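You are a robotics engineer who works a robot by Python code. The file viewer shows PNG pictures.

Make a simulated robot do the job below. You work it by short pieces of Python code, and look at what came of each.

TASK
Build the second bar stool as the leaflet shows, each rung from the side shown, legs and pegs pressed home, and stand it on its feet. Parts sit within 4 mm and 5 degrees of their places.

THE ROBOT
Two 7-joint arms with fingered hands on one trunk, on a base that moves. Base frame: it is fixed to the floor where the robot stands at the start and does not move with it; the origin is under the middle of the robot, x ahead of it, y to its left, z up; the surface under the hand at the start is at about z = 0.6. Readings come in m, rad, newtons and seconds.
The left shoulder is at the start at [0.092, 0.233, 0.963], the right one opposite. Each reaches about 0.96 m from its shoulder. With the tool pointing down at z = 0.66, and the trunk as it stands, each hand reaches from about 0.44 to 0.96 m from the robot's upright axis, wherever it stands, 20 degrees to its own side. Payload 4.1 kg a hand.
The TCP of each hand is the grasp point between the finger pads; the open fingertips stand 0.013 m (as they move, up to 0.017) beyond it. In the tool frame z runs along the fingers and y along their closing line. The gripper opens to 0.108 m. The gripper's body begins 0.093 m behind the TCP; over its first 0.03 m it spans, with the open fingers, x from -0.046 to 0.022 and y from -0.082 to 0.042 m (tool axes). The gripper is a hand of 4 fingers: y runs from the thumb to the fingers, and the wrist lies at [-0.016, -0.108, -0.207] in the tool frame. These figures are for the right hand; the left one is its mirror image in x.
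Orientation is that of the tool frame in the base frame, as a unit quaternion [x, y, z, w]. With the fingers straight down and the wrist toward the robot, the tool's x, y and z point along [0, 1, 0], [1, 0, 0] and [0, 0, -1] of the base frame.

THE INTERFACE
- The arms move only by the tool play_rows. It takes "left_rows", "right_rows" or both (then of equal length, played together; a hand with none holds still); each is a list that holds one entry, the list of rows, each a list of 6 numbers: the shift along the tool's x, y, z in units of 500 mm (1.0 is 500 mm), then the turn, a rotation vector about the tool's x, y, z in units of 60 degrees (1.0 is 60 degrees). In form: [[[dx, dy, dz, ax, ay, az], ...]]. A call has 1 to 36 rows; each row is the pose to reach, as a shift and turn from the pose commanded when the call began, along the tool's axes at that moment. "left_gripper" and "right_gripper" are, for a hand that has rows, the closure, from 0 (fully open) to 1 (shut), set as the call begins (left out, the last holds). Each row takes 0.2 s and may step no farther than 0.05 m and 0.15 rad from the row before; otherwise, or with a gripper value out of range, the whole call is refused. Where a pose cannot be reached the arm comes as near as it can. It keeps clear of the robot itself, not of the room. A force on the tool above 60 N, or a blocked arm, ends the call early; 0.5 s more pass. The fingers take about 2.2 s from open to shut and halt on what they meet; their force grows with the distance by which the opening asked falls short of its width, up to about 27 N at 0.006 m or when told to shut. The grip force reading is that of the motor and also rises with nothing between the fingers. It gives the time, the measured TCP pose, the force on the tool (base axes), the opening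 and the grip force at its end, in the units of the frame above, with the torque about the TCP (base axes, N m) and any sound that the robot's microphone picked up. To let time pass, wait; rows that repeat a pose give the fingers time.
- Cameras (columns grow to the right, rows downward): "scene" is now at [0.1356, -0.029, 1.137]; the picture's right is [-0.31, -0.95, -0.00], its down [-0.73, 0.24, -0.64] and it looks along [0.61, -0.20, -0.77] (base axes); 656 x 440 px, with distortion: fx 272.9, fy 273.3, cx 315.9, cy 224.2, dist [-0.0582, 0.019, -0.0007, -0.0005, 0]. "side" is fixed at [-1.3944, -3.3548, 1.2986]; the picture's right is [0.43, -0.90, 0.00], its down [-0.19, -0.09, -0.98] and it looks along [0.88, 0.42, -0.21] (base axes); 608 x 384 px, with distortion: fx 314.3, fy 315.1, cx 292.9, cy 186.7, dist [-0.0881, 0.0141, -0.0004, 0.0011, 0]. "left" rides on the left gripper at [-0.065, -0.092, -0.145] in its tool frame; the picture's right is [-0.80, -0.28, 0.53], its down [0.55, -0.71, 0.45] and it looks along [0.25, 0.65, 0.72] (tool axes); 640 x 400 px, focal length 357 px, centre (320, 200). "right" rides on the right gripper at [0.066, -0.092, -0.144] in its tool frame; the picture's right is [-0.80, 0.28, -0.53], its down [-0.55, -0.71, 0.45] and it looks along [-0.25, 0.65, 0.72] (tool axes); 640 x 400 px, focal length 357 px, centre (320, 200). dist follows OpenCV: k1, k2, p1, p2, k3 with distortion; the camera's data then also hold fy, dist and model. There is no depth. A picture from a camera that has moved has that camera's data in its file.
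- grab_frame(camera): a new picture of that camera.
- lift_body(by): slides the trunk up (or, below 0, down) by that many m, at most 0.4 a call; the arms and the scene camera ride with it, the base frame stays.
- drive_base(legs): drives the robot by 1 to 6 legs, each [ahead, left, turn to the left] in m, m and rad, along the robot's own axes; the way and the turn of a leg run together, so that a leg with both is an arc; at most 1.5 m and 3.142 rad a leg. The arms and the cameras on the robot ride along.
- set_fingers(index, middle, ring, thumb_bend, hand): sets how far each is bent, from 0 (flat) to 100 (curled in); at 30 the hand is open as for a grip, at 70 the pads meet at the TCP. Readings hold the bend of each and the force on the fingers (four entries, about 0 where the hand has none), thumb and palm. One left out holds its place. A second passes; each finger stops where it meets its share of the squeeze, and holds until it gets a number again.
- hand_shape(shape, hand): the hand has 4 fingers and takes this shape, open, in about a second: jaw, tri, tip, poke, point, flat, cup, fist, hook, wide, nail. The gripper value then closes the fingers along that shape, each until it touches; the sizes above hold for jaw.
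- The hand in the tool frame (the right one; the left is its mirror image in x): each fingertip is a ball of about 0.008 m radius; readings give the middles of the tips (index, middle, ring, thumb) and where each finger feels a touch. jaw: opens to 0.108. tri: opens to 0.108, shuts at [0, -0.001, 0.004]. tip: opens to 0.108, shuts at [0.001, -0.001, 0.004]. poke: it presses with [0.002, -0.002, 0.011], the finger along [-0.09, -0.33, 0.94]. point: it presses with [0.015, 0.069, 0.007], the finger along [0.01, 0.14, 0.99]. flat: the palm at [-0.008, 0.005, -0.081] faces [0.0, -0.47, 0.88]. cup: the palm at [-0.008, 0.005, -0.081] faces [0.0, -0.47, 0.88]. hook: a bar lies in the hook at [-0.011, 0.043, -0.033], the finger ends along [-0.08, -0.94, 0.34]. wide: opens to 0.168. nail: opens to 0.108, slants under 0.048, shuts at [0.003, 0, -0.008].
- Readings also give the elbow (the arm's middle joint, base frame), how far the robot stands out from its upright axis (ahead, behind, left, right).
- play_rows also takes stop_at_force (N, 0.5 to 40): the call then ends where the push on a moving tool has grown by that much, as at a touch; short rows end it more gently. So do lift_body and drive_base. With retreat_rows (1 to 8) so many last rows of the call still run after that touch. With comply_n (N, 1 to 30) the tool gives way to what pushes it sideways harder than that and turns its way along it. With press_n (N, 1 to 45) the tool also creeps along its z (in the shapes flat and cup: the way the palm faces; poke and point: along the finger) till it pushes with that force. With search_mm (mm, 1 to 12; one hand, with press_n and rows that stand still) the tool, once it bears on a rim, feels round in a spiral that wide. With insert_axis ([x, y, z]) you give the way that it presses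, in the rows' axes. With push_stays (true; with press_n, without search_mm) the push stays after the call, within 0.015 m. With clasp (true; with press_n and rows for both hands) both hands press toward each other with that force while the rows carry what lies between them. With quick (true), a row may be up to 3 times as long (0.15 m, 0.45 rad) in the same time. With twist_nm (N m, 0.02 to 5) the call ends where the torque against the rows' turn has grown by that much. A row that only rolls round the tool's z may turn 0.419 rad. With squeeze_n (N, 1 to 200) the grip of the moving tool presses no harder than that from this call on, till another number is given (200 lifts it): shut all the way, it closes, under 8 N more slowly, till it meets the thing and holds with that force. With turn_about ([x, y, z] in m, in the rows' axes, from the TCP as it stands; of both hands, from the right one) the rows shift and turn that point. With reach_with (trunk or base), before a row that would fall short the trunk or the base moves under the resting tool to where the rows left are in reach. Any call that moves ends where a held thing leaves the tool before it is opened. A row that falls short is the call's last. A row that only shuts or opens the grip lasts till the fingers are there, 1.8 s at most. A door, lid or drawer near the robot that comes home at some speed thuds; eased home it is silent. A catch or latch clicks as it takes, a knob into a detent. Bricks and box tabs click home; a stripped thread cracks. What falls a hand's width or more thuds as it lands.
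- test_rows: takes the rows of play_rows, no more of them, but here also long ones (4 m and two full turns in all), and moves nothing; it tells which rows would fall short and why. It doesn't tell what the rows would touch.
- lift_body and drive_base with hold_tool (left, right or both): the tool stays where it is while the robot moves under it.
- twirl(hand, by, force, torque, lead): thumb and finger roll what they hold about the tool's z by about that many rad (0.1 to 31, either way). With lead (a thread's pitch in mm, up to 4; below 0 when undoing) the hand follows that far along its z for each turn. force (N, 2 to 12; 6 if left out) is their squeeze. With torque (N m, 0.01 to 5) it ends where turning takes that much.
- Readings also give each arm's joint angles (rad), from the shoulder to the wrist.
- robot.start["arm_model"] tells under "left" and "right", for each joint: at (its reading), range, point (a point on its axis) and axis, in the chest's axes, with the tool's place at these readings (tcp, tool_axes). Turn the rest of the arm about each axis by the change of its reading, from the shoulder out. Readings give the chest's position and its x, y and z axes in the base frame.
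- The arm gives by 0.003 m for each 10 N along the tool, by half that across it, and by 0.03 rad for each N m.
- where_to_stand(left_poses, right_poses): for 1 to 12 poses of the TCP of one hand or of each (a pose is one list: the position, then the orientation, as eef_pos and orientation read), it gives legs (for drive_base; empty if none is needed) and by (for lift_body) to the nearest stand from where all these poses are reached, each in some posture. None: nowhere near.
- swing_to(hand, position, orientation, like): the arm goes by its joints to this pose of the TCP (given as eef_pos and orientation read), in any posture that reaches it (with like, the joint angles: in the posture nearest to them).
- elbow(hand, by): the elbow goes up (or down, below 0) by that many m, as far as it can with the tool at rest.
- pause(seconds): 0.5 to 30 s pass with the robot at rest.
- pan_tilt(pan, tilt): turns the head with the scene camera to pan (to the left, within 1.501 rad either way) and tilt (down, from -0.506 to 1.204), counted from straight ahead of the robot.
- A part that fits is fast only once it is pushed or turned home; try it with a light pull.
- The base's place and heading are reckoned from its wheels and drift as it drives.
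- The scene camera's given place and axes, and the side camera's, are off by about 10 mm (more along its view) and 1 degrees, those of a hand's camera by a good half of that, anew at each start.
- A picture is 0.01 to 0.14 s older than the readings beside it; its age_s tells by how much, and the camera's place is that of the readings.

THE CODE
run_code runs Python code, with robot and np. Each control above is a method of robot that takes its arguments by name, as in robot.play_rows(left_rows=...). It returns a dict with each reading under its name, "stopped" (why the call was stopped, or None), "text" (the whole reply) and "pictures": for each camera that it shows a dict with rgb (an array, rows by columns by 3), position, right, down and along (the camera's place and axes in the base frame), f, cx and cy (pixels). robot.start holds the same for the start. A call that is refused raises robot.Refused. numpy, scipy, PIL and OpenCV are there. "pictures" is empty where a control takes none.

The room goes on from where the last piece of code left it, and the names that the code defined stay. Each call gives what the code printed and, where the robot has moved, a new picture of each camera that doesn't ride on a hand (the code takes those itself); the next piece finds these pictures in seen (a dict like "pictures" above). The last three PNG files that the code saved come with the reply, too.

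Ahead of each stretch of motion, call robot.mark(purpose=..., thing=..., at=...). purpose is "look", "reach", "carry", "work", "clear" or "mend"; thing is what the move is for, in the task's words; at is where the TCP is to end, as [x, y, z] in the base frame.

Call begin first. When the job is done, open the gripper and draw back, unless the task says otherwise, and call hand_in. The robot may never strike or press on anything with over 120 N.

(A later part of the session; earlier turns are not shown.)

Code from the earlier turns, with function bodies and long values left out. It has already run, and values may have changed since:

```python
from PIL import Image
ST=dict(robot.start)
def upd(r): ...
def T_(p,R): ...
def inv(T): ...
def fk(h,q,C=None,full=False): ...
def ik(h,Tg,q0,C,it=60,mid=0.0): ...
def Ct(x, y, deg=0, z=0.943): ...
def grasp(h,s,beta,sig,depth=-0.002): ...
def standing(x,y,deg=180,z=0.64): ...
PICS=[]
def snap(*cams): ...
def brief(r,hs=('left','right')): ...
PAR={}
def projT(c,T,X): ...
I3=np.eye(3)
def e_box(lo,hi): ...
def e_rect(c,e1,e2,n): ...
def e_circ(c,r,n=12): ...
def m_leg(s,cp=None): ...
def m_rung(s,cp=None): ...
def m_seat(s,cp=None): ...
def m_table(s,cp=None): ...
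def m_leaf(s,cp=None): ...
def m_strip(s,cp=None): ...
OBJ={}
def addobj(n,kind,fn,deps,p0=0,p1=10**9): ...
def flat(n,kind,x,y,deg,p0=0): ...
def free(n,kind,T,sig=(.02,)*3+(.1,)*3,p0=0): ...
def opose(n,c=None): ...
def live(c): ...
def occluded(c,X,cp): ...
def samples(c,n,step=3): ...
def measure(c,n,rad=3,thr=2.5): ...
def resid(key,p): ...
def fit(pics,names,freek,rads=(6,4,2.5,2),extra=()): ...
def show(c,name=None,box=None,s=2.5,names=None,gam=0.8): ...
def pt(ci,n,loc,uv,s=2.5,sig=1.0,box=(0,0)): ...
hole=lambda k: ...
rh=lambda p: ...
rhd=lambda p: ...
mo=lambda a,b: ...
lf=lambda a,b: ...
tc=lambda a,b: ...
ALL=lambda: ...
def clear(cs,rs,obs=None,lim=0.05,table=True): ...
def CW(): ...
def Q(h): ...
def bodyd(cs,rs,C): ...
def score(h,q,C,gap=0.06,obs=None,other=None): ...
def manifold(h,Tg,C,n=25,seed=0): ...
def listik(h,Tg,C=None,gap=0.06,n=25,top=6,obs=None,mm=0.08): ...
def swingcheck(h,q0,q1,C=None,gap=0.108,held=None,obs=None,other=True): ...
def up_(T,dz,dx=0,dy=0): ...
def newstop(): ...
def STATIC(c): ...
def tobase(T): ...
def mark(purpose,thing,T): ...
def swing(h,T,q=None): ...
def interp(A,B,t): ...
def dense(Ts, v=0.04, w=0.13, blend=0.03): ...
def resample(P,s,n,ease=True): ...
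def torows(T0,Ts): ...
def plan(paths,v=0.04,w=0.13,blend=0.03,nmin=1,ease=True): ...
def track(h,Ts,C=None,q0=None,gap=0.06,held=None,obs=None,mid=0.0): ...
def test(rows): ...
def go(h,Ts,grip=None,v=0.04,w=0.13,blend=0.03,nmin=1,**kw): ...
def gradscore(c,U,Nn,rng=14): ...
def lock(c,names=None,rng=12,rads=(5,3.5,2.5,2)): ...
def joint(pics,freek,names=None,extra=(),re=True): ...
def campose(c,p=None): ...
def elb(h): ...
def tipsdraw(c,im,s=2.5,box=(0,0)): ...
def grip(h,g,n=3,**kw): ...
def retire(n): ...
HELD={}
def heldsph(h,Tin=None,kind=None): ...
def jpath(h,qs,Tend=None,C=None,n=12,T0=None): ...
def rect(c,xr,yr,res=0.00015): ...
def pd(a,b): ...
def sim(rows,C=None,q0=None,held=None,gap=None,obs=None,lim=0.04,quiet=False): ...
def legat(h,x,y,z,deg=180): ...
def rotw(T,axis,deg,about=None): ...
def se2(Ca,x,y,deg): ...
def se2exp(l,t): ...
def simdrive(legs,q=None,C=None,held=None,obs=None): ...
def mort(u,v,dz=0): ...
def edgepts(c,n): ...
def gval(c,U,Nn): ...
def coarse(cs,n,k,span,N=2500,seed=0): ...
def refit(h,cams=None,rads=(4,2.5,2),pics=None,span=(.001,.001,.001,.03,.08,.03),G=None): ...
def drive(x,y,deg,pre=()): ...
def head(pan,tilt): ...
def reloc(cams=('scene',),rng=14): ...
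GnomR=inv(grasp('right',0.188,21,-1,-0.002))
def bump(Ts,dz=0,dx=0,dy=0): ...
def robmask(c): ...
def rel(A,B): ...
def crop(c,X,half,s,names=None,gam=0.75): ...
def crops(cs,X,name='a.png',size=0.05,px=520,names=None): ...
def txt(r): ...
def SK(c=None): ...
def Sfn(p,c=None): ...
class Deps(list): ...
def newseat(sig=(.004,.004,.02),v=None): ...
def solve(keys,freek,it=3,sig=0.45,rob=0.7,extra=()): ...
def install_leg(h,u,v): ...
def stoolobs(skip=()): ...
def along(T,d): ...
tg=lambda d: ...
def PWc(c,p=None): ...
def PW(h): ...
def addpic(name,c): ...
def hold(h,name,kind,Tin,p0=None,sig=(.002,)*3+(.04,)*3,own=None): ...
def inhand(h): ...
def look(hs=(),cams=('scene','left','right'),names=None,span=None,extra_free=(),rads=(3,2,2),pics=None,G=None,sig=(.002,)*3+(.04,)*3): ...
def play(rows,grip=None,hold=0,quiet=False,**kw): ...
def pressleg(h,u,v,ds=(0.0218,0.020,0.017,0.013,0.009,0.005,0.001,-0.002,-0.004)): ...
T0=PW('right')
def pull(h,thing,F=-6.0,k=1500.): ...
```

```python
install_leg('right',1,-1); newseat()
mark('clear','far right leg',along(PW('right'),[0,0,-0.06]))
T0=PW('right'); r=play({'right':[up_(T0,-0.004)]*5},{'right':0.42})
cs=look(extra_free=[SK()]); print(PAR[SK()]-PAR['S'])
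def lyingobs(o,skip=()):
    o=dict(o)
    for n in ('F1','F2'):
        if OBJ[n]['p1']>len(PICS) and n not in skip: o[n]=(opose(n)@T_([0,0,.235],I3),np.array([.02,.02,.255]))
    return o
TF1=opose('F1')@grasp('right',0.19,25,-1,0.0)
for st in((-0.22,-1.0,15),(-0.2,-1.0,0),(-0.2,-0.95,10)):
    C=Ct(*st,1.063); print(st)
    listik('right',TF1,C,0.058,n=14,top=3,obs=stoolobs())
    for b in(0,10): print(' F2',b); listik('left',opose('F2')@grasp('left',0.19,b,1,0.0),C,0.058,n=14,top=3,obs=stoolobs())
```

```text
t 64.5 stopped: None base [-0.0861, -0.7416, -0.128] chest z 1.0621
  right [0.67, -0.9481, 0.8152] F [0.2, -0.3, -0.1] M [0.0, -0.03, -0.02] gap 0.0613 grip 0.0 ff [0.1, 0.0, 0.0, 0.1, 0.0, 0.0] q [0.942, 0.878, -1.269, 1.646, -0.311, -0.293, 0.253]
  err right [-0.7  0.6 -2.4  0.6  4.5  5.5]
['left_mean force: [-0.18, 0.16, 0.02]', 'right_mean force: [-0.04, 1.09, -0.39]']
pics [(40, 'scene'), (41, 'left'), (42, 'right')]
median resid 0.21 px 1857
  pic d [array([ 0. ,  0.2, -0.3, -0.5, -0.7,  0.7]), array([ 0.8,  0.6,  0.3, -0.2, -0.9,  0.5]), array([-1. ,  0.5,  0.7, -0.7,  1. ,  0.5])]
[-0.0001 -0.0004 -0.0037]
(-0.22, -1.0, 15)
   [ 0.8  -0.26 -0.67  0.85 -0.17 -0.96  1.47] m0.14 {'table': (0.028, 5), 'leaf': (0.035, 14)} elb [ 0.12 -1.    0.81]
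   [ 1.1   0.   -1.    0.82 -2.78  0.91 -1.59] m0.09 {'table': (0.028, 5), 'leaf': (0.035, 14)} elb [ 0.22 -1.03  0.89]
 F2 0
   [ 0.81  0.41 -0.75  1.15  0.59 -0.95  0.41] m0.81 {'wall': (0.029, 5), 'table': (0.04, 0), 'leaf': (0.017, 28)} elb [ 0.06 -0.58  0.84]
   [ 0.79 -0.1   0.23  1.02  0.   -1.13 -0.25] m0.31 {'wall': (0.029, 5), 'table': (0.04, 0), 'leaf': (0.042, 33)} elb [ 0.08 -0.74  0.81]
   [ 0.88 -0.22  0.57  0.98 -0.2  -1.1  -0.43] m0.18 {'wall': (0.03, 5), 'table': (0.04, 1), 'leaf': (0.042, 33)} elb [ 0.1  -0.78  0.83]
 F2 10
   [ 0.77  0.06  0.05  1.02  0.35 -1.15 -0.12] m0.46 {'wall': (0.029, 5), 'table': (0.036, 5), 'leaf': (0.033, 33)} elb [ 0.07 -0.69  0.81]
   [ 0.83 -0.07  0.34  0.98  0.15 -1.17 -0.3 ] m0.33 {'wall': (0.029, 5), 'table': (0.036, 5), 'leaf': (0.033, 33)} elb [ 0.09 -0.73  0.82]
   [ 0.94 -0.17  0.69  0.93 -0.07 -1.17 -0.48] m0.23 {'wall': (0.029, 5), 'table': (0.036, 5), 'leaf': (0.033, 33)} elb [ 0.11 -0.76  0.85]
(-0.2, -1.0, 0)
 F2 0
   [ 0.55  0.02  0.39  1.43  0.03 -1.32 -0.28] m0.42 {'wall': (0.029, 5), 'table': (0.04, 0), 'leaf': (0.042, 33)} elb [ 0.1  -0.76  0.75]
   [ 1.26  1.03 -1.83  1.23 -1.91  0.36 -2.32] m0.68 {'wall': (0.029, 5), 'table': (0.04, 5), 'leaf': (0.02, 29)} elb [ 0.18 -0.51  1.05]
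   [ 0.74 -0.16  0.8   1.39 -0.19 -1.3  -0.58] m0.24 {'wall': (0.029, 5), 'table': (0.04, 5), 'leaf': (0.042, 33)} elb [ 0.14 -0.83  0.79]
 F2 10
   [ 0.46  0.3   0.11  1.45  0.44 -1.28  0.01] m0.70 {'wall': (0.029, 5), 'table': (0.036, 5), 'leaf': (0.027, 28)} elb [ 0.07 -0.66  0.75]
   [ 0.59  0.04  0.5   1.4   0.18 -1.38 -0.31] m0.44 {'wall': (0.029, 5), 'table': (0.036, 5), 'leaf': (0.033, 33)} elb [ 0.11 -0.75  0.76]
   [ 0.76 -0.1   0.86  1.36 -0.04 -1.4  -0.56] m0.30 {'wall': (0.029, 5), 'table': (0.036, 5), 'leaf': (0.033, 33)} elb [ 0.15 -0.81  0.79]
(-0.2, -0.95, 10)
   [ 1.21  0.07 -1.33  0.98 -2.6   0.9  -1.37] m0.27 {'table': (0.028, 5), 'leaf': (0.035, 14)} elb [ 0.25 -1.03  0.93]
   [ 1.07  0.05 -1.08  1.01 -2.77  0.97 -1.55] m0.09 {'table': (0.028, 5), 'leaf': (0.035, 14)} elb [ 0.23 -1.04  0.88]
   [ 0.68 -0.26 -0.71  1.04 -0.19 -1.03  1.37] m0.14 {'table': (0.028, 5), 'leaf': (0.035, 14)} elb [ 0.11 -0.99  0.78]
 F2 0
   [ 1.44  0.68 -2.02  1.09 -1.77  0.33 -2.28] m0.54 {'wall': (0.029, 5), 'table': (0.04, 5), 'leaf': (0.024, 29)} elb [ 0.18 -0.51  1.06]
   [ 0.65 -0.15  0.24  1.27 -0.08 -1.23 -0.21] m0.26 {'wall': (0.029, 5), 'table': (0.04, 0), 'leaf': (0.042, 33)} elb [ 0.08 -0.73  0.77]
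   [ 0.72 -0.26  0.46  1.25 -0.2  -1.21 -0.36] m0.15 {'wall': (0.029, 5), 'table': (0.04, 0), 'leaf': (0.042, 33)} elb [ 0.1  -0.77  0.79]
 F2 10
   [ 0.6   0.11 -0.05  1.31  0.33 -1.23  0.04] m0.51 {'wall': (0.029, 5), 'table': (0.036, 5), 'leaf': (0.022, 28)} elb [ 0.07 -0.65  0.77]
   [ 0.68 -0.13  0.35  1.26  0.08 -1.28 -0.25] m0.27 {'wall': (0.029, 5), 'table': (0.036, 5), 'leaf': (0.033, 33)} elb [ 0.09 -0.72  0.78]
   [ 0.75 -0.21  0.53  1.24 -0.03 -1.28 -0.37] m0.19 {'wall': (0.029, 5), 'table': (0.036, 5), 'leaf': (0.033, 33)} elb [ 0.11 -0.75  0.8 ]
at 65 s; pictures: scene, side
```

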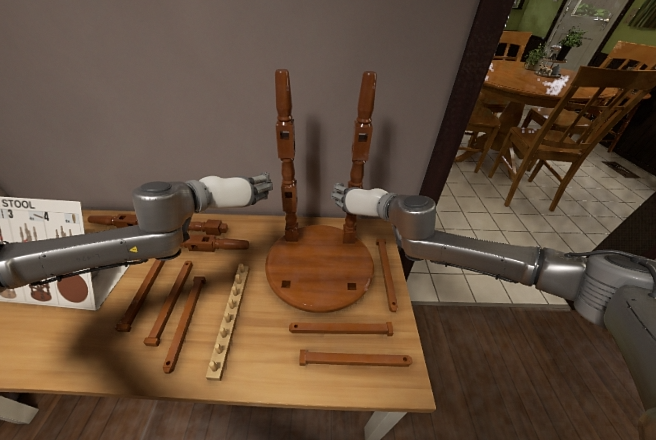

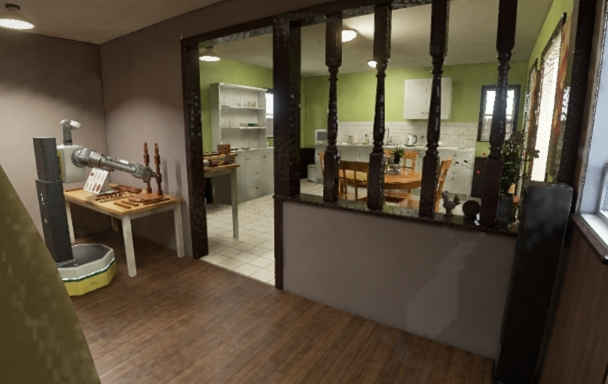

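```python
TF2=opose('F2')@grasp('left',0.19,10,1,0.0)
for st in((-0.27,-0.72,0),(-0.25,-0.8,5),(-0.2,-0.85,10)):
    C=Ct(*st,1.063); print('F1',st); listik('right',TF1,C,0.058,n=14,top=3,obs=stoolobs())
for st in((-0.22,-1.1,0),(-0.25,-1.15,10),(-0.2,-1.17,0)):
    C=Ct(*st,1.063); print('F2',st); listik('left',TF2,C,0.058,n=14,top=3,obs=stoolobs())
```

```text
F1 (-0.27, -0.72, 0)
   [ 1.59  0.24 -2.09  1.14 -2.33  0.38 -0.93] m0.47 {'table': (0.028, 5), 'leaf': (0.035, 14)} elb [ 0.2  -0.91  1.06]
   [ 0.6  -0.01 -0.65  1.32  0.14 -1.03  1.01] m0.39 {'table': (0.028, 5), 'leaf': (0.035, 14)} elb [ 0.04 -0.91  0.76]
   [ 0.97  0.34 -1.04  1.18 -2.52  0.8  -1.91] m0.34 {'table': (0.028, 5), 'leaf': (0.035, 14)} elb [ 0.14 -1.    0.88]
F1 (-0.25, -0.8, 5)
   [ 1.25  0.34 -1.81  1.39  0.37 -0.76  2.3 ] m0.71 {'table': (0.028, 5), 'leaf': (0.035, 14)} elb [ 0.22 -1.02  0.95]
   [ 1.64  0.16 -2.15  1.14 -2.32  0.46 -0.76] m0.42 {'table': (0.028, 5), 'leaf': (0.035, 14)} elb [ 0.23 -0.91  1.07]
   [ 0.6  -0.07 -0.67  1.29  0.01 -1.05  1.14] m0.34 {'table': (0.028, 5), 'leaf': (0.035, 14)} elb [ 0.06 -0.94  0.76]
F1 (-0.2, -0.85, 10)
   [ 1.43  0.31 -2.08  1.51  0.34 -0.82  2.71] m0.29 {'table': (0.028, 5), 'leaf': (0.035, 14)} elb [ 0.3  -1.    1.01]
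   [ 0.51 -0.07 -0.71  1.4  -0.11 -1.14  1.25] m0.33 {'table': (0.028, 5), 'leaf': (0.035, 14)} elb [ 0.1  -0.97  0.74]
F2 (-0.22, -1.1, 0)
   [ 0.54  0.47  0.14  1.2   0.63 -1.19 -0.14] m0.81 {'wall': (0.029, 5), 'table': (0.036, 5), 'leaf': (0.033, 33)} elb [ 0.08 -0.7   0.79]
   [ 1.05  0.1   1.41  1.01 -0.3  -1.29 -0.92] m0.50 {'wall': (0.029, 5), 'table': (0.036, 5), 'leaf': (0.033, 33)} elb [ 0.2  -0.85  0.88]
   [ 0.66  0.26  0.56  1.14  0.33 -1.32 -0.41] m0.66 {'wall': (0.029, 5), 'table': (0.036, 5), 'leaf': (0.033, 33)} elb [ 0.12 -0.78  0.8 ]
F2 (-0.25, -1.15, 10)
   [ 1.02  0.58 -0.8   0.53  1.46 -0.77 -0.28] m0.50 {'wall': (0.029, 5), 'table': (0.036, 5), 'leaf': (0.033, 29)} elb [ 0.1  -0.71  0.93]
   [ 1.06  0.42 -0.07  0.31  0.88 -0.89 -0.5 ] m0.28 {'wall': (0.029, 5), 'table': (0.036, 5), 'leaf': (0.033, 33)} elb [ 0.12 -0.75  0.94]
   [1.12 0.37 2.09 0.31 2.28 0.89 2.03] m0.28 {'wall': (0.029, 5), 'table': (0.036, 5), 'leaf': (-0.016, 30), 'leafb': (0.02, 31), 'leafc': (0.026, 31)} elb [ 0.11 -0.74  0.92]
F2 (-0.2, -1.17, 0)
   [ 0.54  0.55  0.22  1.1   0.73 -1.2  -0.28] m0.81 {'wall': (0.029, 5), 'table': (0.036, 5), 'leaf': (0.033, 33)} elb [ 0.09 -0.74  0.81]
   [ 1.04  0.26  1.46  0.89 -0.28 -1.31 -0.99] m0.66 {'wall': (0.029, 5), 'table': (0.036, 5), 'leaf': (0.033, 33)} elb [ 0.22 -0.86  0.89]
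   [ 0.66  0.38  0.59  1.05  0.43 -1.32 -0.5 ] m0.69 {'wall': (0.029, 5), 'table': (0.036, 5), 'leaf': (0.033, 33)} elb [ 0.13 -0.8   0.81]
at 65 s; pictures: none, as the robot has not moved
```

```python
def at(T,x,y,z): T=T.copy(); T[:3,3]=[x,y,z]; return T
def jplan(h,pre,Tend,qseed,C=None,bmp=(0,0,0),q0=None):
    C=CW() if C is None else C; q=Q(h) if q0 is None else q0
    for T in pre: q=ik(h,T,q,C)[0]
    q1,a,b=ik(h,Tend,qseed,C,100)
    if a>0.002 or b>0.01: print('  IK fail',h,a,b)
    return list(pre)+bump(jpath(h,[q,q1],Tend,C,T0=pre[-1] if pre else (PW(h) if q0 is None else fk(h,q0,C))),*bmp)
def planq(paths,C,q0,v=0.04,w=0.13,blend=0.03):
    D={h:dense([fk(h,q0[h],C)]+list(Ts),v,w,blend) for h,Ts in paths.items()}; n=int(np.ceil(max(s[-1] for P,s in D.values())+1.5))
    return {h:resample(P,s,n) for h,(P,s) in D.items()}
TLp=at(TF2,0.22,-0.70,0.96); TRp=at(TF1,0.24,-1.17,0.82)
paths={'left':jplan('left',[],TLp,[0.6,0.8,-0.3,2.0,0.6,-1.7,0.3]),'right':jplan('right',[along(PW('right'),[0,0,-0.07])],TRp,[0.9,0.5,-1.3,2.0,0.3,-1.4,1.9],bmp=(0.02,-0.03,0))}
rows=plan(paths); q,*_=sim(rows,obs=stoolobs())
C2=simdrive([se2(CW(),-0.27,-0.76,0)],q,obs=stoolobs())
q2,*_=sim(planq({'right':[up_(TF1,0.08,0,-0.02),TF1]},C2,q),C2,q,obs=stoolobs())
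```

```text
sim left 20 rows err 0.0000 margin 0.40 [ 0.8   1.87 -0.77  2.11  1.64 -0.8   0.61] elb [-0.22 -0.57  1.18]
  sim right 20 rows err 0.0001 margin 0.26 [ 0.76  0.59 -0.88  2.26  0.46 -1.52  1.55] elb [ 0.04 -1.56  0.85]
    {'r:L+1-1': (0.006, 0, 0)}
  drive [[ 0.056  0.414 -0.019]] {}
  sim right 9 rows err 0.0000 margin 0.32 [ 0.83  0.16 -1.08  1.28  0.28 -0.93  1.47] elb [ 0.1  -0.99  0.81]
    {'r:leaf': (0.034, 14, 7), 'r:table': (0.028, 5, 8)}
at 65 s; pictures: none, as the robot has not moved
```

```python
C3=Ct(-0.2,-1.15,0,1.063)
for pos,seed in(((0.33,-0.72,0.96),[0.6,0.5,0.0,1.8,0.5,-1.7,0.0]),((0.30,-0.66,0.95),[0.5,0.5,0.2,1.8,0.5,-1.7,-0.1]),((0.1,-0.62,0.80),[0.0,0.5,0.2,2.0,0.5,-1.6,-0.1])):
    TLp=at(TF2,*pos); paths['left']=jplan('left',[],TLp,seed); print(pos)
    rows=plan(paths); q,*_=sim(rows,obs=stoolobs()); C2=simdrive([se2(CW(),-0.27,-0.76,0)],q,obs=stoolobs())
    print('   at F2 stand',fk('left',q['left'],C3)[:3,3])
    sim(planq({'left':[up_(TF2,0.15,-0.01,-0.03),TF2]},C3,q),C3,q,obs=stoolobs(),gap={'left':.058})
```

```text
(0.33, -0.72, 0.96)
  sim left 20 rows err 0.0000 margin 0.55 [ 0.95  1.49 -0.73  1.81  1.48 -1.07  0.6 ] elb [-0.1  -0.58  1.1 ]
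  sim right 20 rows err 0.0001 margin 0.26 [ 0.76  0.59 -0.88  2.26  0.46 -1.52  1.55] elb [ 0.04 -1.56  0.85]
    {'r:L+1-1': (0.006, 0, 0)}
  drive [[ 0.056  0.414 -0.019]] {}
   at F2 stand [ 0.4615 -0.7078  0.9639]
  sim left 11 rows err 0.0000 margin 0.71 [ 0.66  1.09 -0.91  1.25  1.35 -0.59  0.24] elb [ 0.07 -0.6   0.94]
    {'l:wall': (0.029, 5, 10), 'l:leaf': (0.006, 29, 10), 'l:table': (0.036, 5, 10)}
(0.3, -0.66, 0.95)
  sim left 20 rows err 0.0000 margin 0.55 [ 0.88  1.62 -0.75  1.78  1.62 -0.96  0.44] elb [-0.15 -0.57  1.12]
  sim right 20 rows err 0.0001 margin 0.26 [ 0.76  0.59 -0.88  2.26  0.46 -1.52  1.55] elb [ 0.04 -1.56  0.85]
    {'r:L+1-1': (0.006, 0, 0)}
  drive [[ 0.056  0.414 -0.019]] {}
   at F2 stand [ 0.4327 -0.6472  0.9538]
  sim left 11 rows err 0.0000 margin 0.74 [ 0.68  1.1  -0.96  1.26  1.37 -0.57  0.25] elb [ 0.08 -0.6   0.94]
    {'l:wall': (0.029, 5, 10), 'l:leaf': (0.006, 29, 10), 'l:table': (0.036, 5, 10)}
(0.1, -0.62, 0.8)
  sim left 20 rows err 0.0001 margin 0.38 [ 0.12  2.11 -0.97  2.13  0.82  0.07  1.13] elb [-0.25 -0.59  1.24]
  sim right 20 rows err 0.0001 margin 0.26 [ 0.76  0.59 -0.88  2.26  0.46 -1.52  1.55] elb [ 0.04 -1.56  0.85]
    {'r:L+1-1': (0.006, 0, 0)}
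  drive [[ 0.056  0.414 -0.019]] {}
   at F2 stand [ 0.2341 -0.6033  0.803 ]
  sim left 12 rows err 0.1896 margin 0.04 [-1.11  2.51  0.38  1.81  2.36  0.07  0.09] elb [ 0.07 -0.65  1.24]
    {'l:leaf': (-0.01, 5, 0)}
at 65 s; pictures: none, as the robot has not moved
```

```python
TLp=at(TF2,0.33,-0.72,0.96); paths['left']=jplan('left',[],TLp,[0.6,0.5,0.0,1.8,0.5,-1.7,0.0])
rows=plan(paths); t=test(rows)
if 'every row' in t['text']:
    mark('reach','third leg',TF1); r=play(rows,{'left':0.45,'right':0.45})
    r=upd(robot.elbow(hand='left',by=-0.25)); brief(r,('left',)); txt(r); elb('left'); elb('right')
    simdrive([se2(CW(),-0.27,-0.76,0)],obs=stoolobs())
    sim(planq({'left':[up_(TF2,0.15,-0.01,-0.03),TF2]},C3,{h:Q(h) for h in('left','right')}),C3,obs=stoolobs(),gap={'left':.058});
```

```text
test: every row is in reach
left fingertips at the last pose, as now bent (base frame): [[0.668, -0.407, 0.959], [0.672, -0.389, 0.955], [0.676, -0.372, 0.957], [0.593, -0.38, 0.958]]
right fingertips at the last pose, as now bent (base frame): [[0.517, -0.817, 0.821], [0.514, -0.833, 0.813], [0.512, -0.851, 0.809], [0.438, -0.818, 0.816]]
t 69.7 stopped: None base [-0.0861, -0.7415, -0.128] chest z 1.0618
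  left [0.6315, -0.3908, 0.9608] F [-0.2, 0.1, 0.1] M [0.0, -0.07, 0.04] gap 0.0592 grip 0.0 ff [0.1, 0.0, 0.0, 0.0, 0.0, 0.0] q [0.935, 1.496, -0.716, 1.826, 1.478, -1.068, 0.604]
  right [0.4763, -0.8221, 0.8193] F [0.1, 0.6, -1.1] M [-0.01, -0.02, 0.02] gap 0.06 grip 0.1 ff [0.0, 0.0, 0.0, 0.0, 0.0, 0.0] q [0.77, 0.609, -0.904, 2.269, 0.469, -1.511, 1.573]
  err left [ 0.9  1.9 -0.8  3.1  1.1 -1.5]
  err right [ 0.6  1.4  0.7 -1.1  0.6 -3.9]
[]
t 71.7 stopped: None base [-0.0861, -0.7415, -0.128] chest z 1.0617
  left [0.6317, -0.3903, 0.9608] F [0.2, 0.0, 0.6] M [0.0, -0.02, -0.01] gap 0.0592 grip 0.0 ff [0.0, 0.1, 0.0, 0.0, 0.1, 0.1] q [0.799, 0.623, 0.316, 1.752, 0.735, -1.995, 0.176]
['left hand out of reach, approached as far as the arm can: row 1']
  elbow left [ 0.03  -0.738  0.888] {}
  elbow right [ 0.038 -1.568  0.855] {}
  drive [[ 0.056  0.413 -0.019]] {}
  sim left 11 rows err 0.0000 margin 0.05 [ 0.53  0.5   0.25  1.16  0.66 -1.23 -0.26] elb [ 0.09 -0.74  0.8 ]
    {'l:wall': (0.029, 5, 10), 'l:leaf': (0.025, 33, 8), 'l:table': (0.036, 5, 10)}
at 72 s; pictures: scene, side
```

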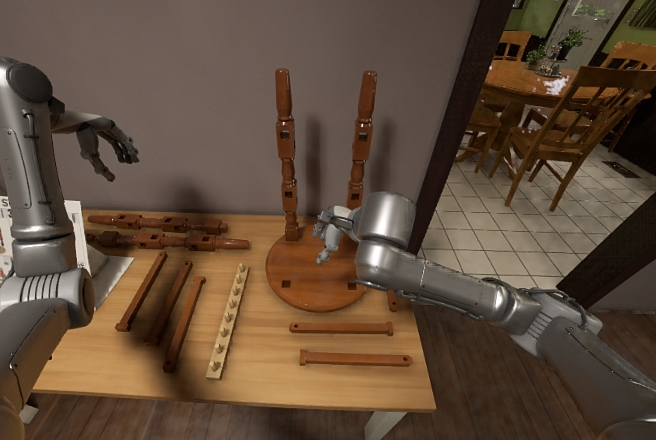

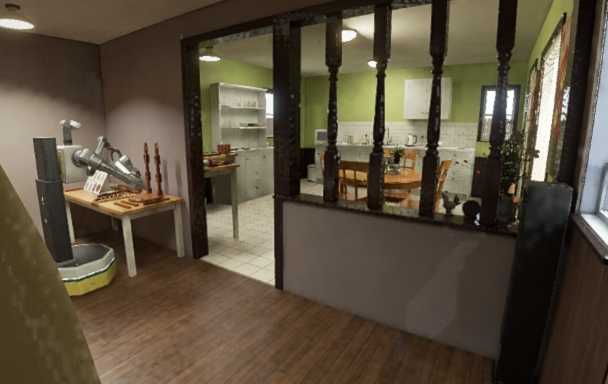

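```python
drive(-0.27,-0.76,0); cs=reloc(('scene','right','left'))
rows=plan({'right':[up_(TF1,0.12,-0.03,-0.04),up_(TF1,0.05)]}); q,w,e,m=sim(rows,obs=stoolobs())
if e['right']<0.002 and all(v[0]>0.015 for v in w.values()):
    r=play(rows); elb('right'); c=snap('right'); lock(c); fit([c],None,['F1','F2'],(2,)); Image.fromarray(tipsdraw(c,show(c))).save('a.png'); print(PAR['F1'])
```

```text
t 74.6 stopped: None base [0.0288, -0.3487, -0.144] chest z 1.0616
  left [0.7533, -0.013, 0.9602] F [0.1, 0.6, 0.3] M [0.01, 0.01, 0.0] gap 0.0592 grip 0.0 ff [0.1, 0.0, 0.1, 0.0, 0.1, 0.0] q [0.801, 0.625, 0.312, 1.751, 0.733, -1.995, 0.175]
  right [0.5886, -0.4424, 0.8204] F [-0.1, 0.6, -0.5] M [-0.02, 0.01, 0.0] gap 0.06 grip 0.2 ff [0.0, 0.0, 0.0, 0.0, 0.1, 0.1] q [0.773, 0.611, -0.902, 2.269, 0.473, -1.513, 1.573]
[] [-0.2673 -0.7691  1.0616]
pics [(43, 'scene'), (44, 'right'), (45, 'left')]
median resid 0.21 px 1994
stop3 [-0.0046  0.0046  0.0074] was [0.0003 0.0048 0.0036] sd [0.0004 0.0006 0.0008] chest [-0.2721 -0.77    1.0616] 0.09
  sim right 8 rows err 0.0000 margin 0.31 [ 0.9   0.18 -1.08  1.36  0.34 -1.02  1.49] elb [ 0.12 -1.    0.84]
    {'r:leaf': (0.025, 14, 7)}
t 76.6 stopped: None base [0.0288, -0.3488, -0.144] chest z 1.0613
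  right [0.7432, -0.307, 0.6767] F [-0.6, -0.4, -0.8] M [0.0, -0.02, -0.01] gap 0.06 grip 0.2 ff [0.1, 0.1, 0.0, 0.1, 0.0, 0.0] q [0.902, 0.178, -1.068, 1.37, 0.339, -1.038, 1.477]
  err right [-0.8 -0.4  0.1  1.8 -0.4 -2.2]
[]
  elbow right [ 0.118 -1.002  0.836] {'leaf': (0.023, 14)}
pics [(46, 'right')]
median resid 0.24 px 505
  lock 46 [2 1] 6.1 4.9 [-0.0005 -0.0012 -0.0019 -0.0003 -0.0029 -0.0011]
median resid 0.24 px 504
[ 0.4208 -0.4387 -1.569 ]
at 77 s; pictures: scene, side, a.png
```

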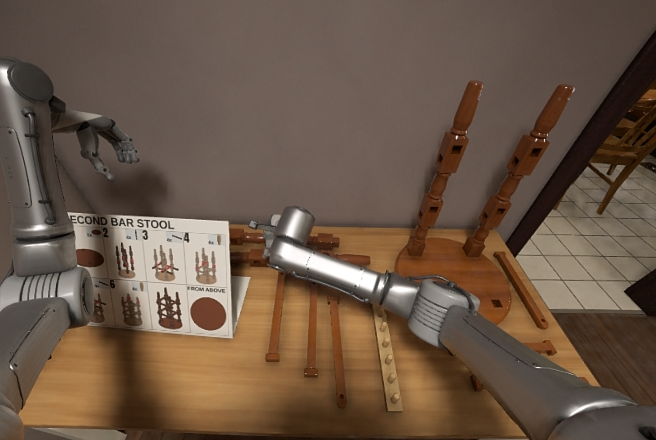

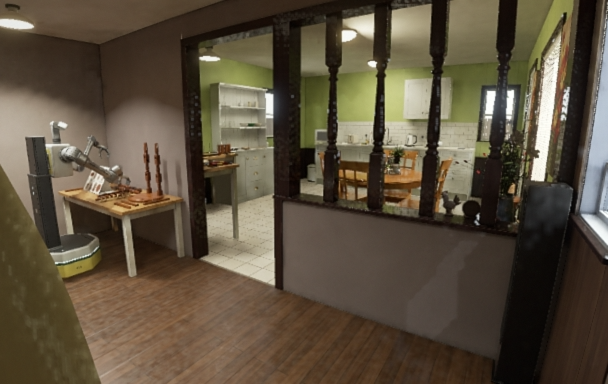

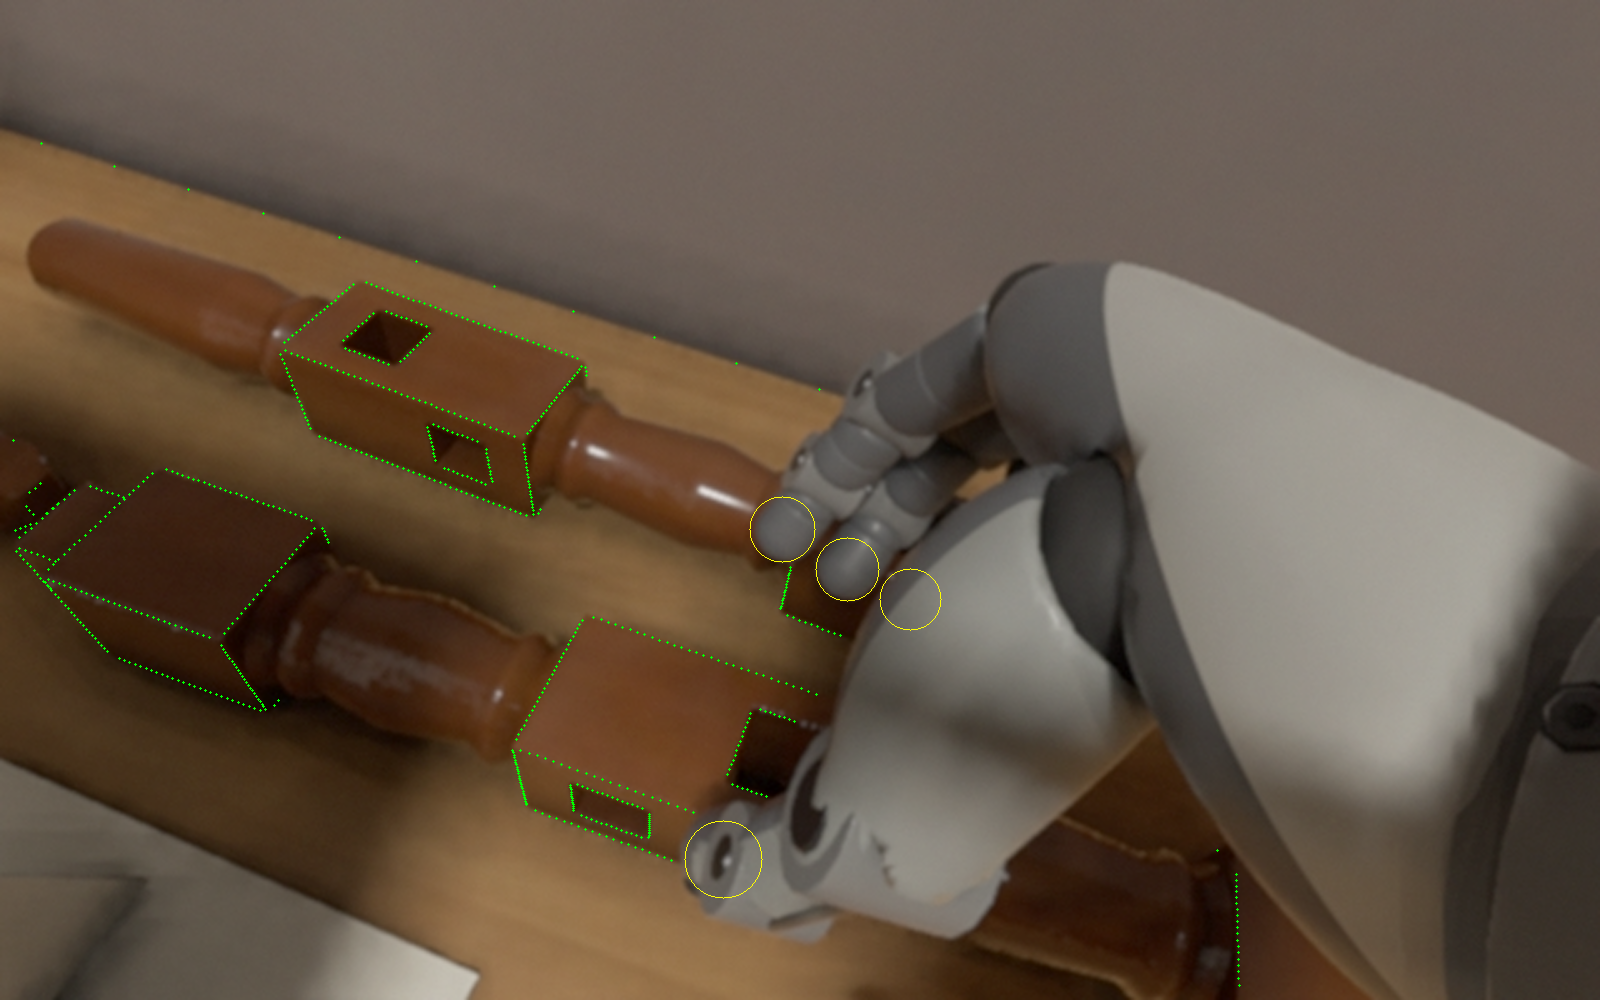

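```python
TF1=opose('F1')@grasp('right',0.19,25,-1,-0.001)
r=go('right',TF1,v=0.025); r=grip('right',1.0,1,squeeze_n=200)
retire('F1'); hold('right','F1','leg',inv(PW('right'))@opose('F1'))
cs=look(['right'],cams=('right',))
R1=up_(PW('right'),0.05); R2=up_(PW('right'),0.14,0,-0.06)
TRc=standing(0.23,-1.12,180,0.71)@inv(GnomR)
paths={'right':jplan('right',[R1,R2],TRc,[0.3,1.0,-0.6,2.1,0.6,-0.7,-0.6],bmp=(0.03,-0.03,0.02))}
rows=plan(paths,v=0.035,w=0.11); q,*_=sim(rows,obs=lyingobs(stoolobs()),lim=0.06); simdrive([se2(CW(),-0.2,-1.15,0)],q,obs=stoolobs());
```

```text
t 77.9 stopped: None base [0.0288, -0.3488, -0.144] chest z 1.061
  right [0.7424, -0.3096, 0.624] F [-0.9, 1.5, 1.6] M [-0.05, -0.12, -0.04] gap 0.0593 grip 0.2 ff [0.0, 1.9, 0.0, 0.0, 0.0, 0.0] q [0.857, 0.147, -1.115, 1.253, 0.272, -0.922, 1.508]
  err right [-0.3  2.   1.8  4.1  6.2  6. ]
[]
t 80.3 stopped: None base [0.0288, -0.3488, -0.144] chest z 1.061
  right [0.743, -0.3079, 0.6244] F [0.8, -0.3, -0.3] M [0.01, -0.01, -0.03] gap 0.0304 grip 27.9 ff [14.5, 8.2, 3.7, 0.1, 26.4, 0.0] q [0.859, 0.145, -1.115, 1.248, 0.278, -0.92, 1.506]
  tips [[0.0092, 0.0226, 0.0045], [-0.0099, 0.0237, 0.0042], [-0.0283, 0.0244, 0.0001], [-0.0022, -0.0266, 0.0028]] ['left_mean force: [0.12, -0.02, -0.13]', 'right_mean force: [-0.04, -0.09, -0.05]', 'right_touch: [[0.0094, 0.0194, 0.0039], [-0.01, 0.0187, 0.004], [-0.0262, 0.0188, -0.0001], [-0.002, -0.0207, 0.0033]]']
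pics [(47, 'right')]
median resid 0.22 px 545
  inhand right change [ 1.   0.3 -0.4 -5.  -5.9 -1.2] sd [0.1 0.1 0.2 4.  1.7 1.7]
  pic d [array([-0.7,  0.8, -1. , -0.3, -2.1,  0.9])]
  sim right 29 rows err 0.0001 margin 0.30 [-0.44  1.42  0.02  2.22 -0.64  0.16  0.49] elb [-0.26 -1.39  1.01]
    {'r:held-table': (0.012, 4, 0), 'r:held-leafc': (0.031, 1, 0), 'r:held-F2': (0.031, 15, 0), 'r:table': (0.043, 5, 0), 'r:leaf': (0.029, 14, 1), 'r:F2': (0.017, 5, 0), 'r:held-leafb': (0.05, 1, 4), 'r:held-L+1+1': (-0.03, 19, 7), 'r:held-L+1-1': (-0.007, 19, 13), 'r:L+1+1': (0.055, 7, 13), 'r:held-seat': (0.015, 0, 20)}
  drive [[ 0.071 -0.379 -0.001]] {}
at 80 s; pictures: scene, side
```

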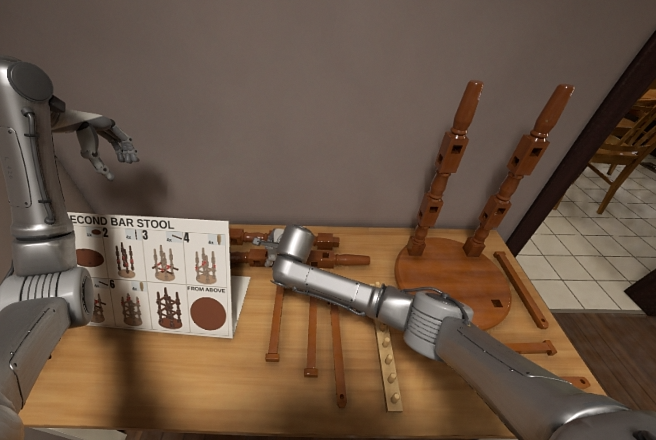

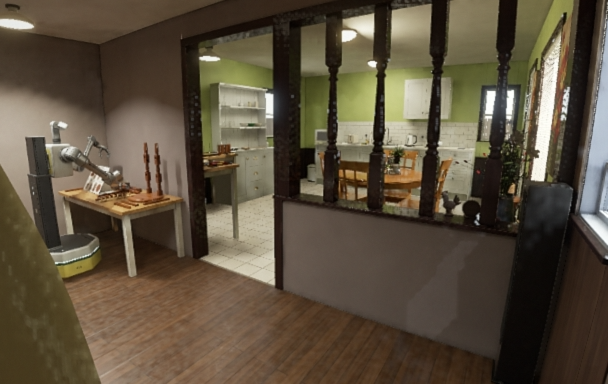

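```python
def repos(Ts,P,ts):
    P=np.array(P); out=[]; n=len(Ts)
    for i,T in enumerate(Ts): out.append(at(T,*[np.interp((i+1)/n,ts,P[:,k]) for k in range(3)]))
    return out
R1=up_(PW('right'),0.05); R2=up_(PW('right'),0.12,0,-0.04)
TRm=standing(0.32,-0.86,180,0.72)@inv(GnomR); C=CW()
q2=ik('right',R2,Q('right'),C)[0]; q3=ik('right',TRm,[0.9,0.8,-1.2,2.1,0.0,-0.5,0.2],C)[0]; print(q3)
Ts=jpath('right',[q2,q3],TRm,T0=R2)
Ts=repos(Ts,[R2[:3,3],[0.40,-0.72,0.85],[0.36,-0.78,0.92],TRm[:3,3]],[0,0.3,0.6,1])
TRc=standing(0.235,-1.12,180,0.72)@inv(GnomR)
paths={'right':[R1,R2]+Ts+[TRc]}
rows=plan(paths,v=0.035,w=0.11); q,*_=sim(rows,obs=lyingobs(stoolobs()),lim=0.06); simdrive([se2(CW(),-0.2,-1.15,0)],q,obs=stoolobs()); t=test(rows)
```

```text
[ 0.8989  1.0866 -1.2637  2.3727 -0.1355 -0.7938  0.0976]
  sim right 32 rows err 0.0001 margin 0.12 [-0.38  1.34  0.11  2.16 -1.    0.3   0.88] elb [-0.25 -1.38  0.98]
    {'r:held-table': (0.012, 4, 0), 'r:held-leafc': (0.004, 0, 6), 'r:held-F2': (0.031, 15, 0), 'r:table': (0.043, 5, 0), 'r:leaf': (0.028, 14, 1), 'r:F2': (0.017, 5, 0), 'r:held-leafb': (0.015, 0, 7), 'r:held-leaf': (0.037, 1, 10)}
  drive [[ 0.071 -0.379 -0.001]] {}
  test: every row is in reach
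right fingertips at the last pose, as now bent (base frame): [[0.482, -0.751, 0.889], [0.489, -0.751, 0.907], [0.491, -0.752, 0.924], [0.478, -0.801, 0.899]]
at 80 s; pictures: scene, side
```

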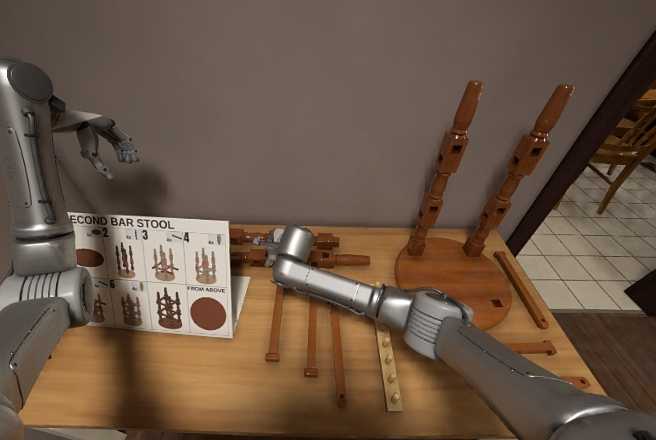

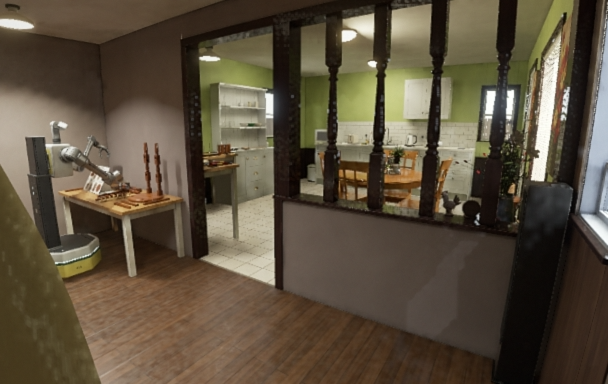

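```python
R2=up_(PW('right'),0.11,0.005,-0.075); q2=ik('right',R2,Q('right'),C)[0]
TRm=standing(0.32,-0.88,180+15,0.72)@inv(GnomR); q3=ik('right',TRm,q3,C)[0]
Ts=jpath('right',[q2,q3],TRm,T0=R2)
Ts=repos(Ts,[R2[:3,3],[0.43,-0.76,0.85],[0.38,-0.82,0.92],TRm[:3,3]],[0,0.3,0.6,1])
TRc=standing(0.25,-1.08,180+25,0.72)@inv(GnomR)
rows=plan({'right':[R1,R2]+Ts+[TRc]},v=0.035,w=0.11); q,w,e,m=sim(rows,obs=lyingobs(stoolobs()),lim=0.06); simdrive([se2(CW(),-0.2,-1.15,0)],q,obs=stoolobs()); t=test(rows)
if 'every row' in t['text'] and all(v[0]>0.02 or v[2]<2 for v in w.values()):
    mark('carry','third leg to the seat',TRc); r=play(rows,hold=1); elb('right')
    cs=look(['right'],cams=('scene','right'),span=(.001,.001,.001,.03,.08,.03),G={'right':GnomR},extra_free=['F2']); show(cs[1],'a.png',s=2); print(PAR['F2'])
```

```text
sim right 32 rows err 0.0001 margin 0.26 [-0.03  1.62 -0.41  2.08 -0.07  0.56 -0.09] elb [-0.18 -1.39  1.07]
    {'r:held-table': (0.012, 4, 0), 'r:held-leafc': (0.031, 1, 0), 'r:held-F2': (0.031, 15, 0), 'r:table': (0.043, 5, 0), 'r:leaf': (0.031, 14, 0), 'r:F2': (0.017, 5, 0), 'r:held-L+1+1': (0.036, 19, 7), 'r:held-leafb': (0.049, 0, 6), 'r:held-wall': (0.058, 19, 11)}
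  drive [[ 0.071 -0.379 -0.001]] {}
  test: every row is in reach
right fingertips at the last pose, as now bent (base frame): [[0.493, -0.716, 0.889], [0.499, -0.713, 0.907], [0.501, -0.713, 0.924], [0.51, -0.763, 0.9]]
t 88.2 stopped: None base [0.0288, -0.3488, -0.144] chest z 1.0628
  right [0.4981, -0.7397, 0.898] F [0.3, 0.7, -3.5] M [-0.02, -0.03, 0.03] gap 0.03 grip 26.9 ff [14.1, 8.4, 3.7, 0.0, 26.3, 0.0] q [-0.042, 1.628, -0.414, 2.087, -0.038, 0.564, -0.127]
  err right [ 1.1  3.8  2.2 -9.5  3.2 -1.6]
[]
  elbow right [-0.181 -1.395  1.069] {}
pics [(48, 'scene'), (49, 'right')]
median resid 0.25 px 1919
  inhand right change [  3.7  -0.4   1.2   5.4  28.5 -10.1] sd [0.1 0.1 0.2 3.1 1.1 1.4]
  pic d [array([-0.1,  0.3,  0.2,  0.6, -0.4,  0.7]), array([-0.6,  1.9,  0.5, -0.2,  1.4,  0.1])]
[ 0.4976 -0.8234  1.5293]
at 88 s; pictures: scene, side, a.png
```

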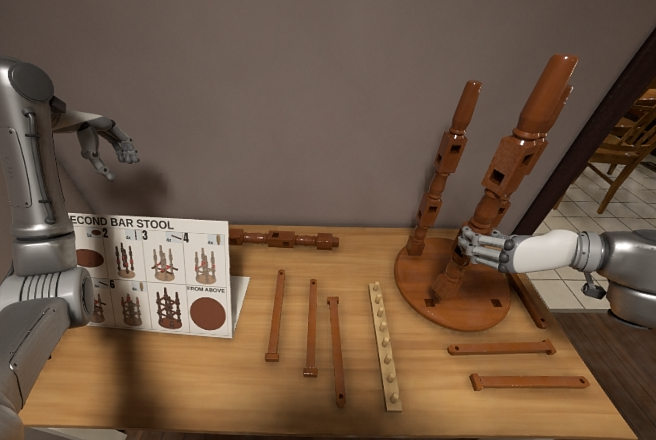

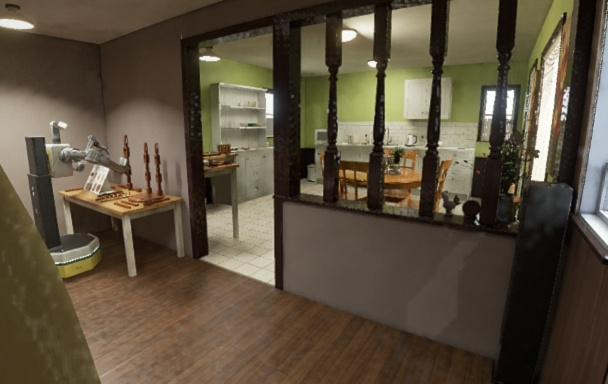

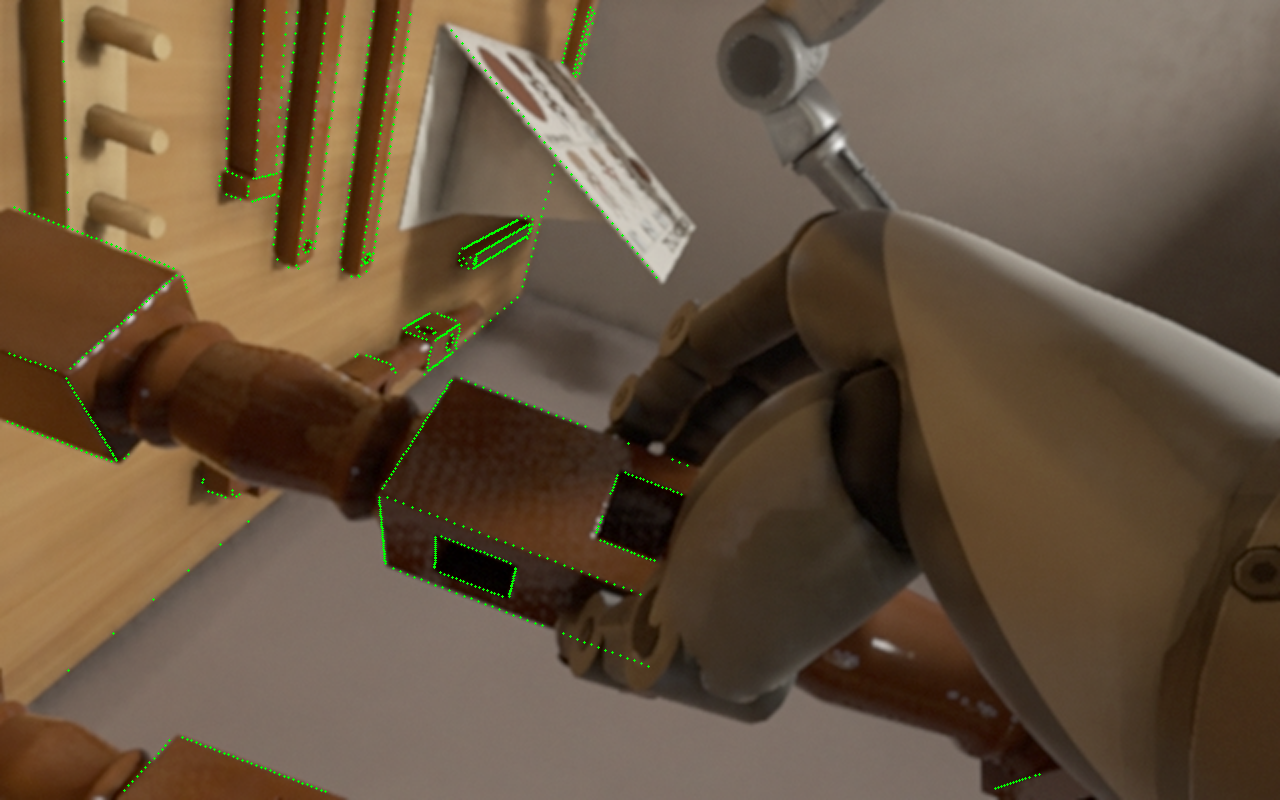

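```python
mark('reach','fourth leg',TF2)
drive(-0.2,-1.15,0); cs=reloc(('scene','left'))
TF2=opose('F2')@grasp('left',0.19,10,1,-0.001)
rows=plan({'left':[up_(TF2,0.17,-0.01,-0.06),up_(TF2,0.05,0,-0.005)]},v=0.035); q,w,e,m=sim(rows,obs=stoolobs()); t=test(rows)
if 'every row' in t['text'] and all(v[0]>0.02 for v in w.values()):
    r=play(rows); elb('left'); c=snap('left'); lock(c); fit([c],None,['F2'],(2,)); Image.fromarray(tipsdraw(c,show(c))).save('a.png'); print(PAR['F2'])
```

```text
t 91.2 stopped: None base [0.0406, -0.7358, -0.165] chest z 1.0622
  left [0.7695, -0.4122, 0.9619] F [-1.1, -0.1, -0.3] M [-0.02, 0.01, -0.02] gap 0.0592 grip 0.0 ff [0.1, 0.0, 0.0, 0.0, 0.0, 0.1] q [0.803, 0.625, 0.311, 1.747, 0.733, -1.995, 0.175]
  right [0.5053, -1.1323, 0.898] F [0.2, -0.9, -2.3] M [-0.01, 0.0, -0.01] gap 0.03 grip 27.4 ff [14.2, 8.3, 3.7, 0.1, 26.3, 0.1] q [-0.04, 1.632, -0.415, 2.091, -0.04, 0.56, -0.126]
[] [-0.2021 -1.1538  1.0622]
pics [(50, 'scene'), (51, 'left')]
median resid 0.18 px 1167
stop4 [-0.0014  0.0094  0.0117] was [-0.0018  0.0047  0.0074] sd [0.0007 0.0008 0.0011] chest [-0.2024 -1.149   1.0622] -0.33
  sim left 11 rows err 0.0000 margin 0.05 [ 0.54  0.52  0.26  1.27  0.66 -1.34 -0.18] elb [ 0.1  -0.73  0.8 ]
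    {'l:wall': (0.028, 5, 10), 'l:leaf': (0.029, 33, 10)}
  test: every row is in reach
left fingertips at the last pose, as now bent (base frame): [[0.857, -0.371, 0.671], [0.862, -0.352, 0.667], [0.865, -0.335, 0.668], [0.787, -0.343, 0.669]]
t 94.7 stopped: None base [0.0406, -0.7357, -0.165] chest z 1.0621
  left [0.8245, -0.3555, 0.6732] F [0.7, 0.1, 0.6] M [-0.02, -0.02, -0.01] gap 0.0592 grip 0.0 ff [0.0, 0.0, 0.0, 0.1, 0.0, 0.1] q [0.508, 0.628, 0.105, 1.293, 0.787, -1.257, -0.079]
  err left [-1.9  1.1  0.4  1.9  0.5  1. ]
[]
  elbow left [ 0.08  -0.702  0.815] {'wall': (0.028, 5), 'leaf': (0.028, 33)}
pics [(52, 'left')]
median resid 0.28 px 366
  lock 52 [ 0 -2] 6.5 5.1 [-0.0001  0.0006 -0.0007 -0.0004  0.0019 -0.0009]
median resid 0.28 px 365
[ 0.4977 -0.8238  1.5286]
at 95 s; pictures: scene, side, a.png
```

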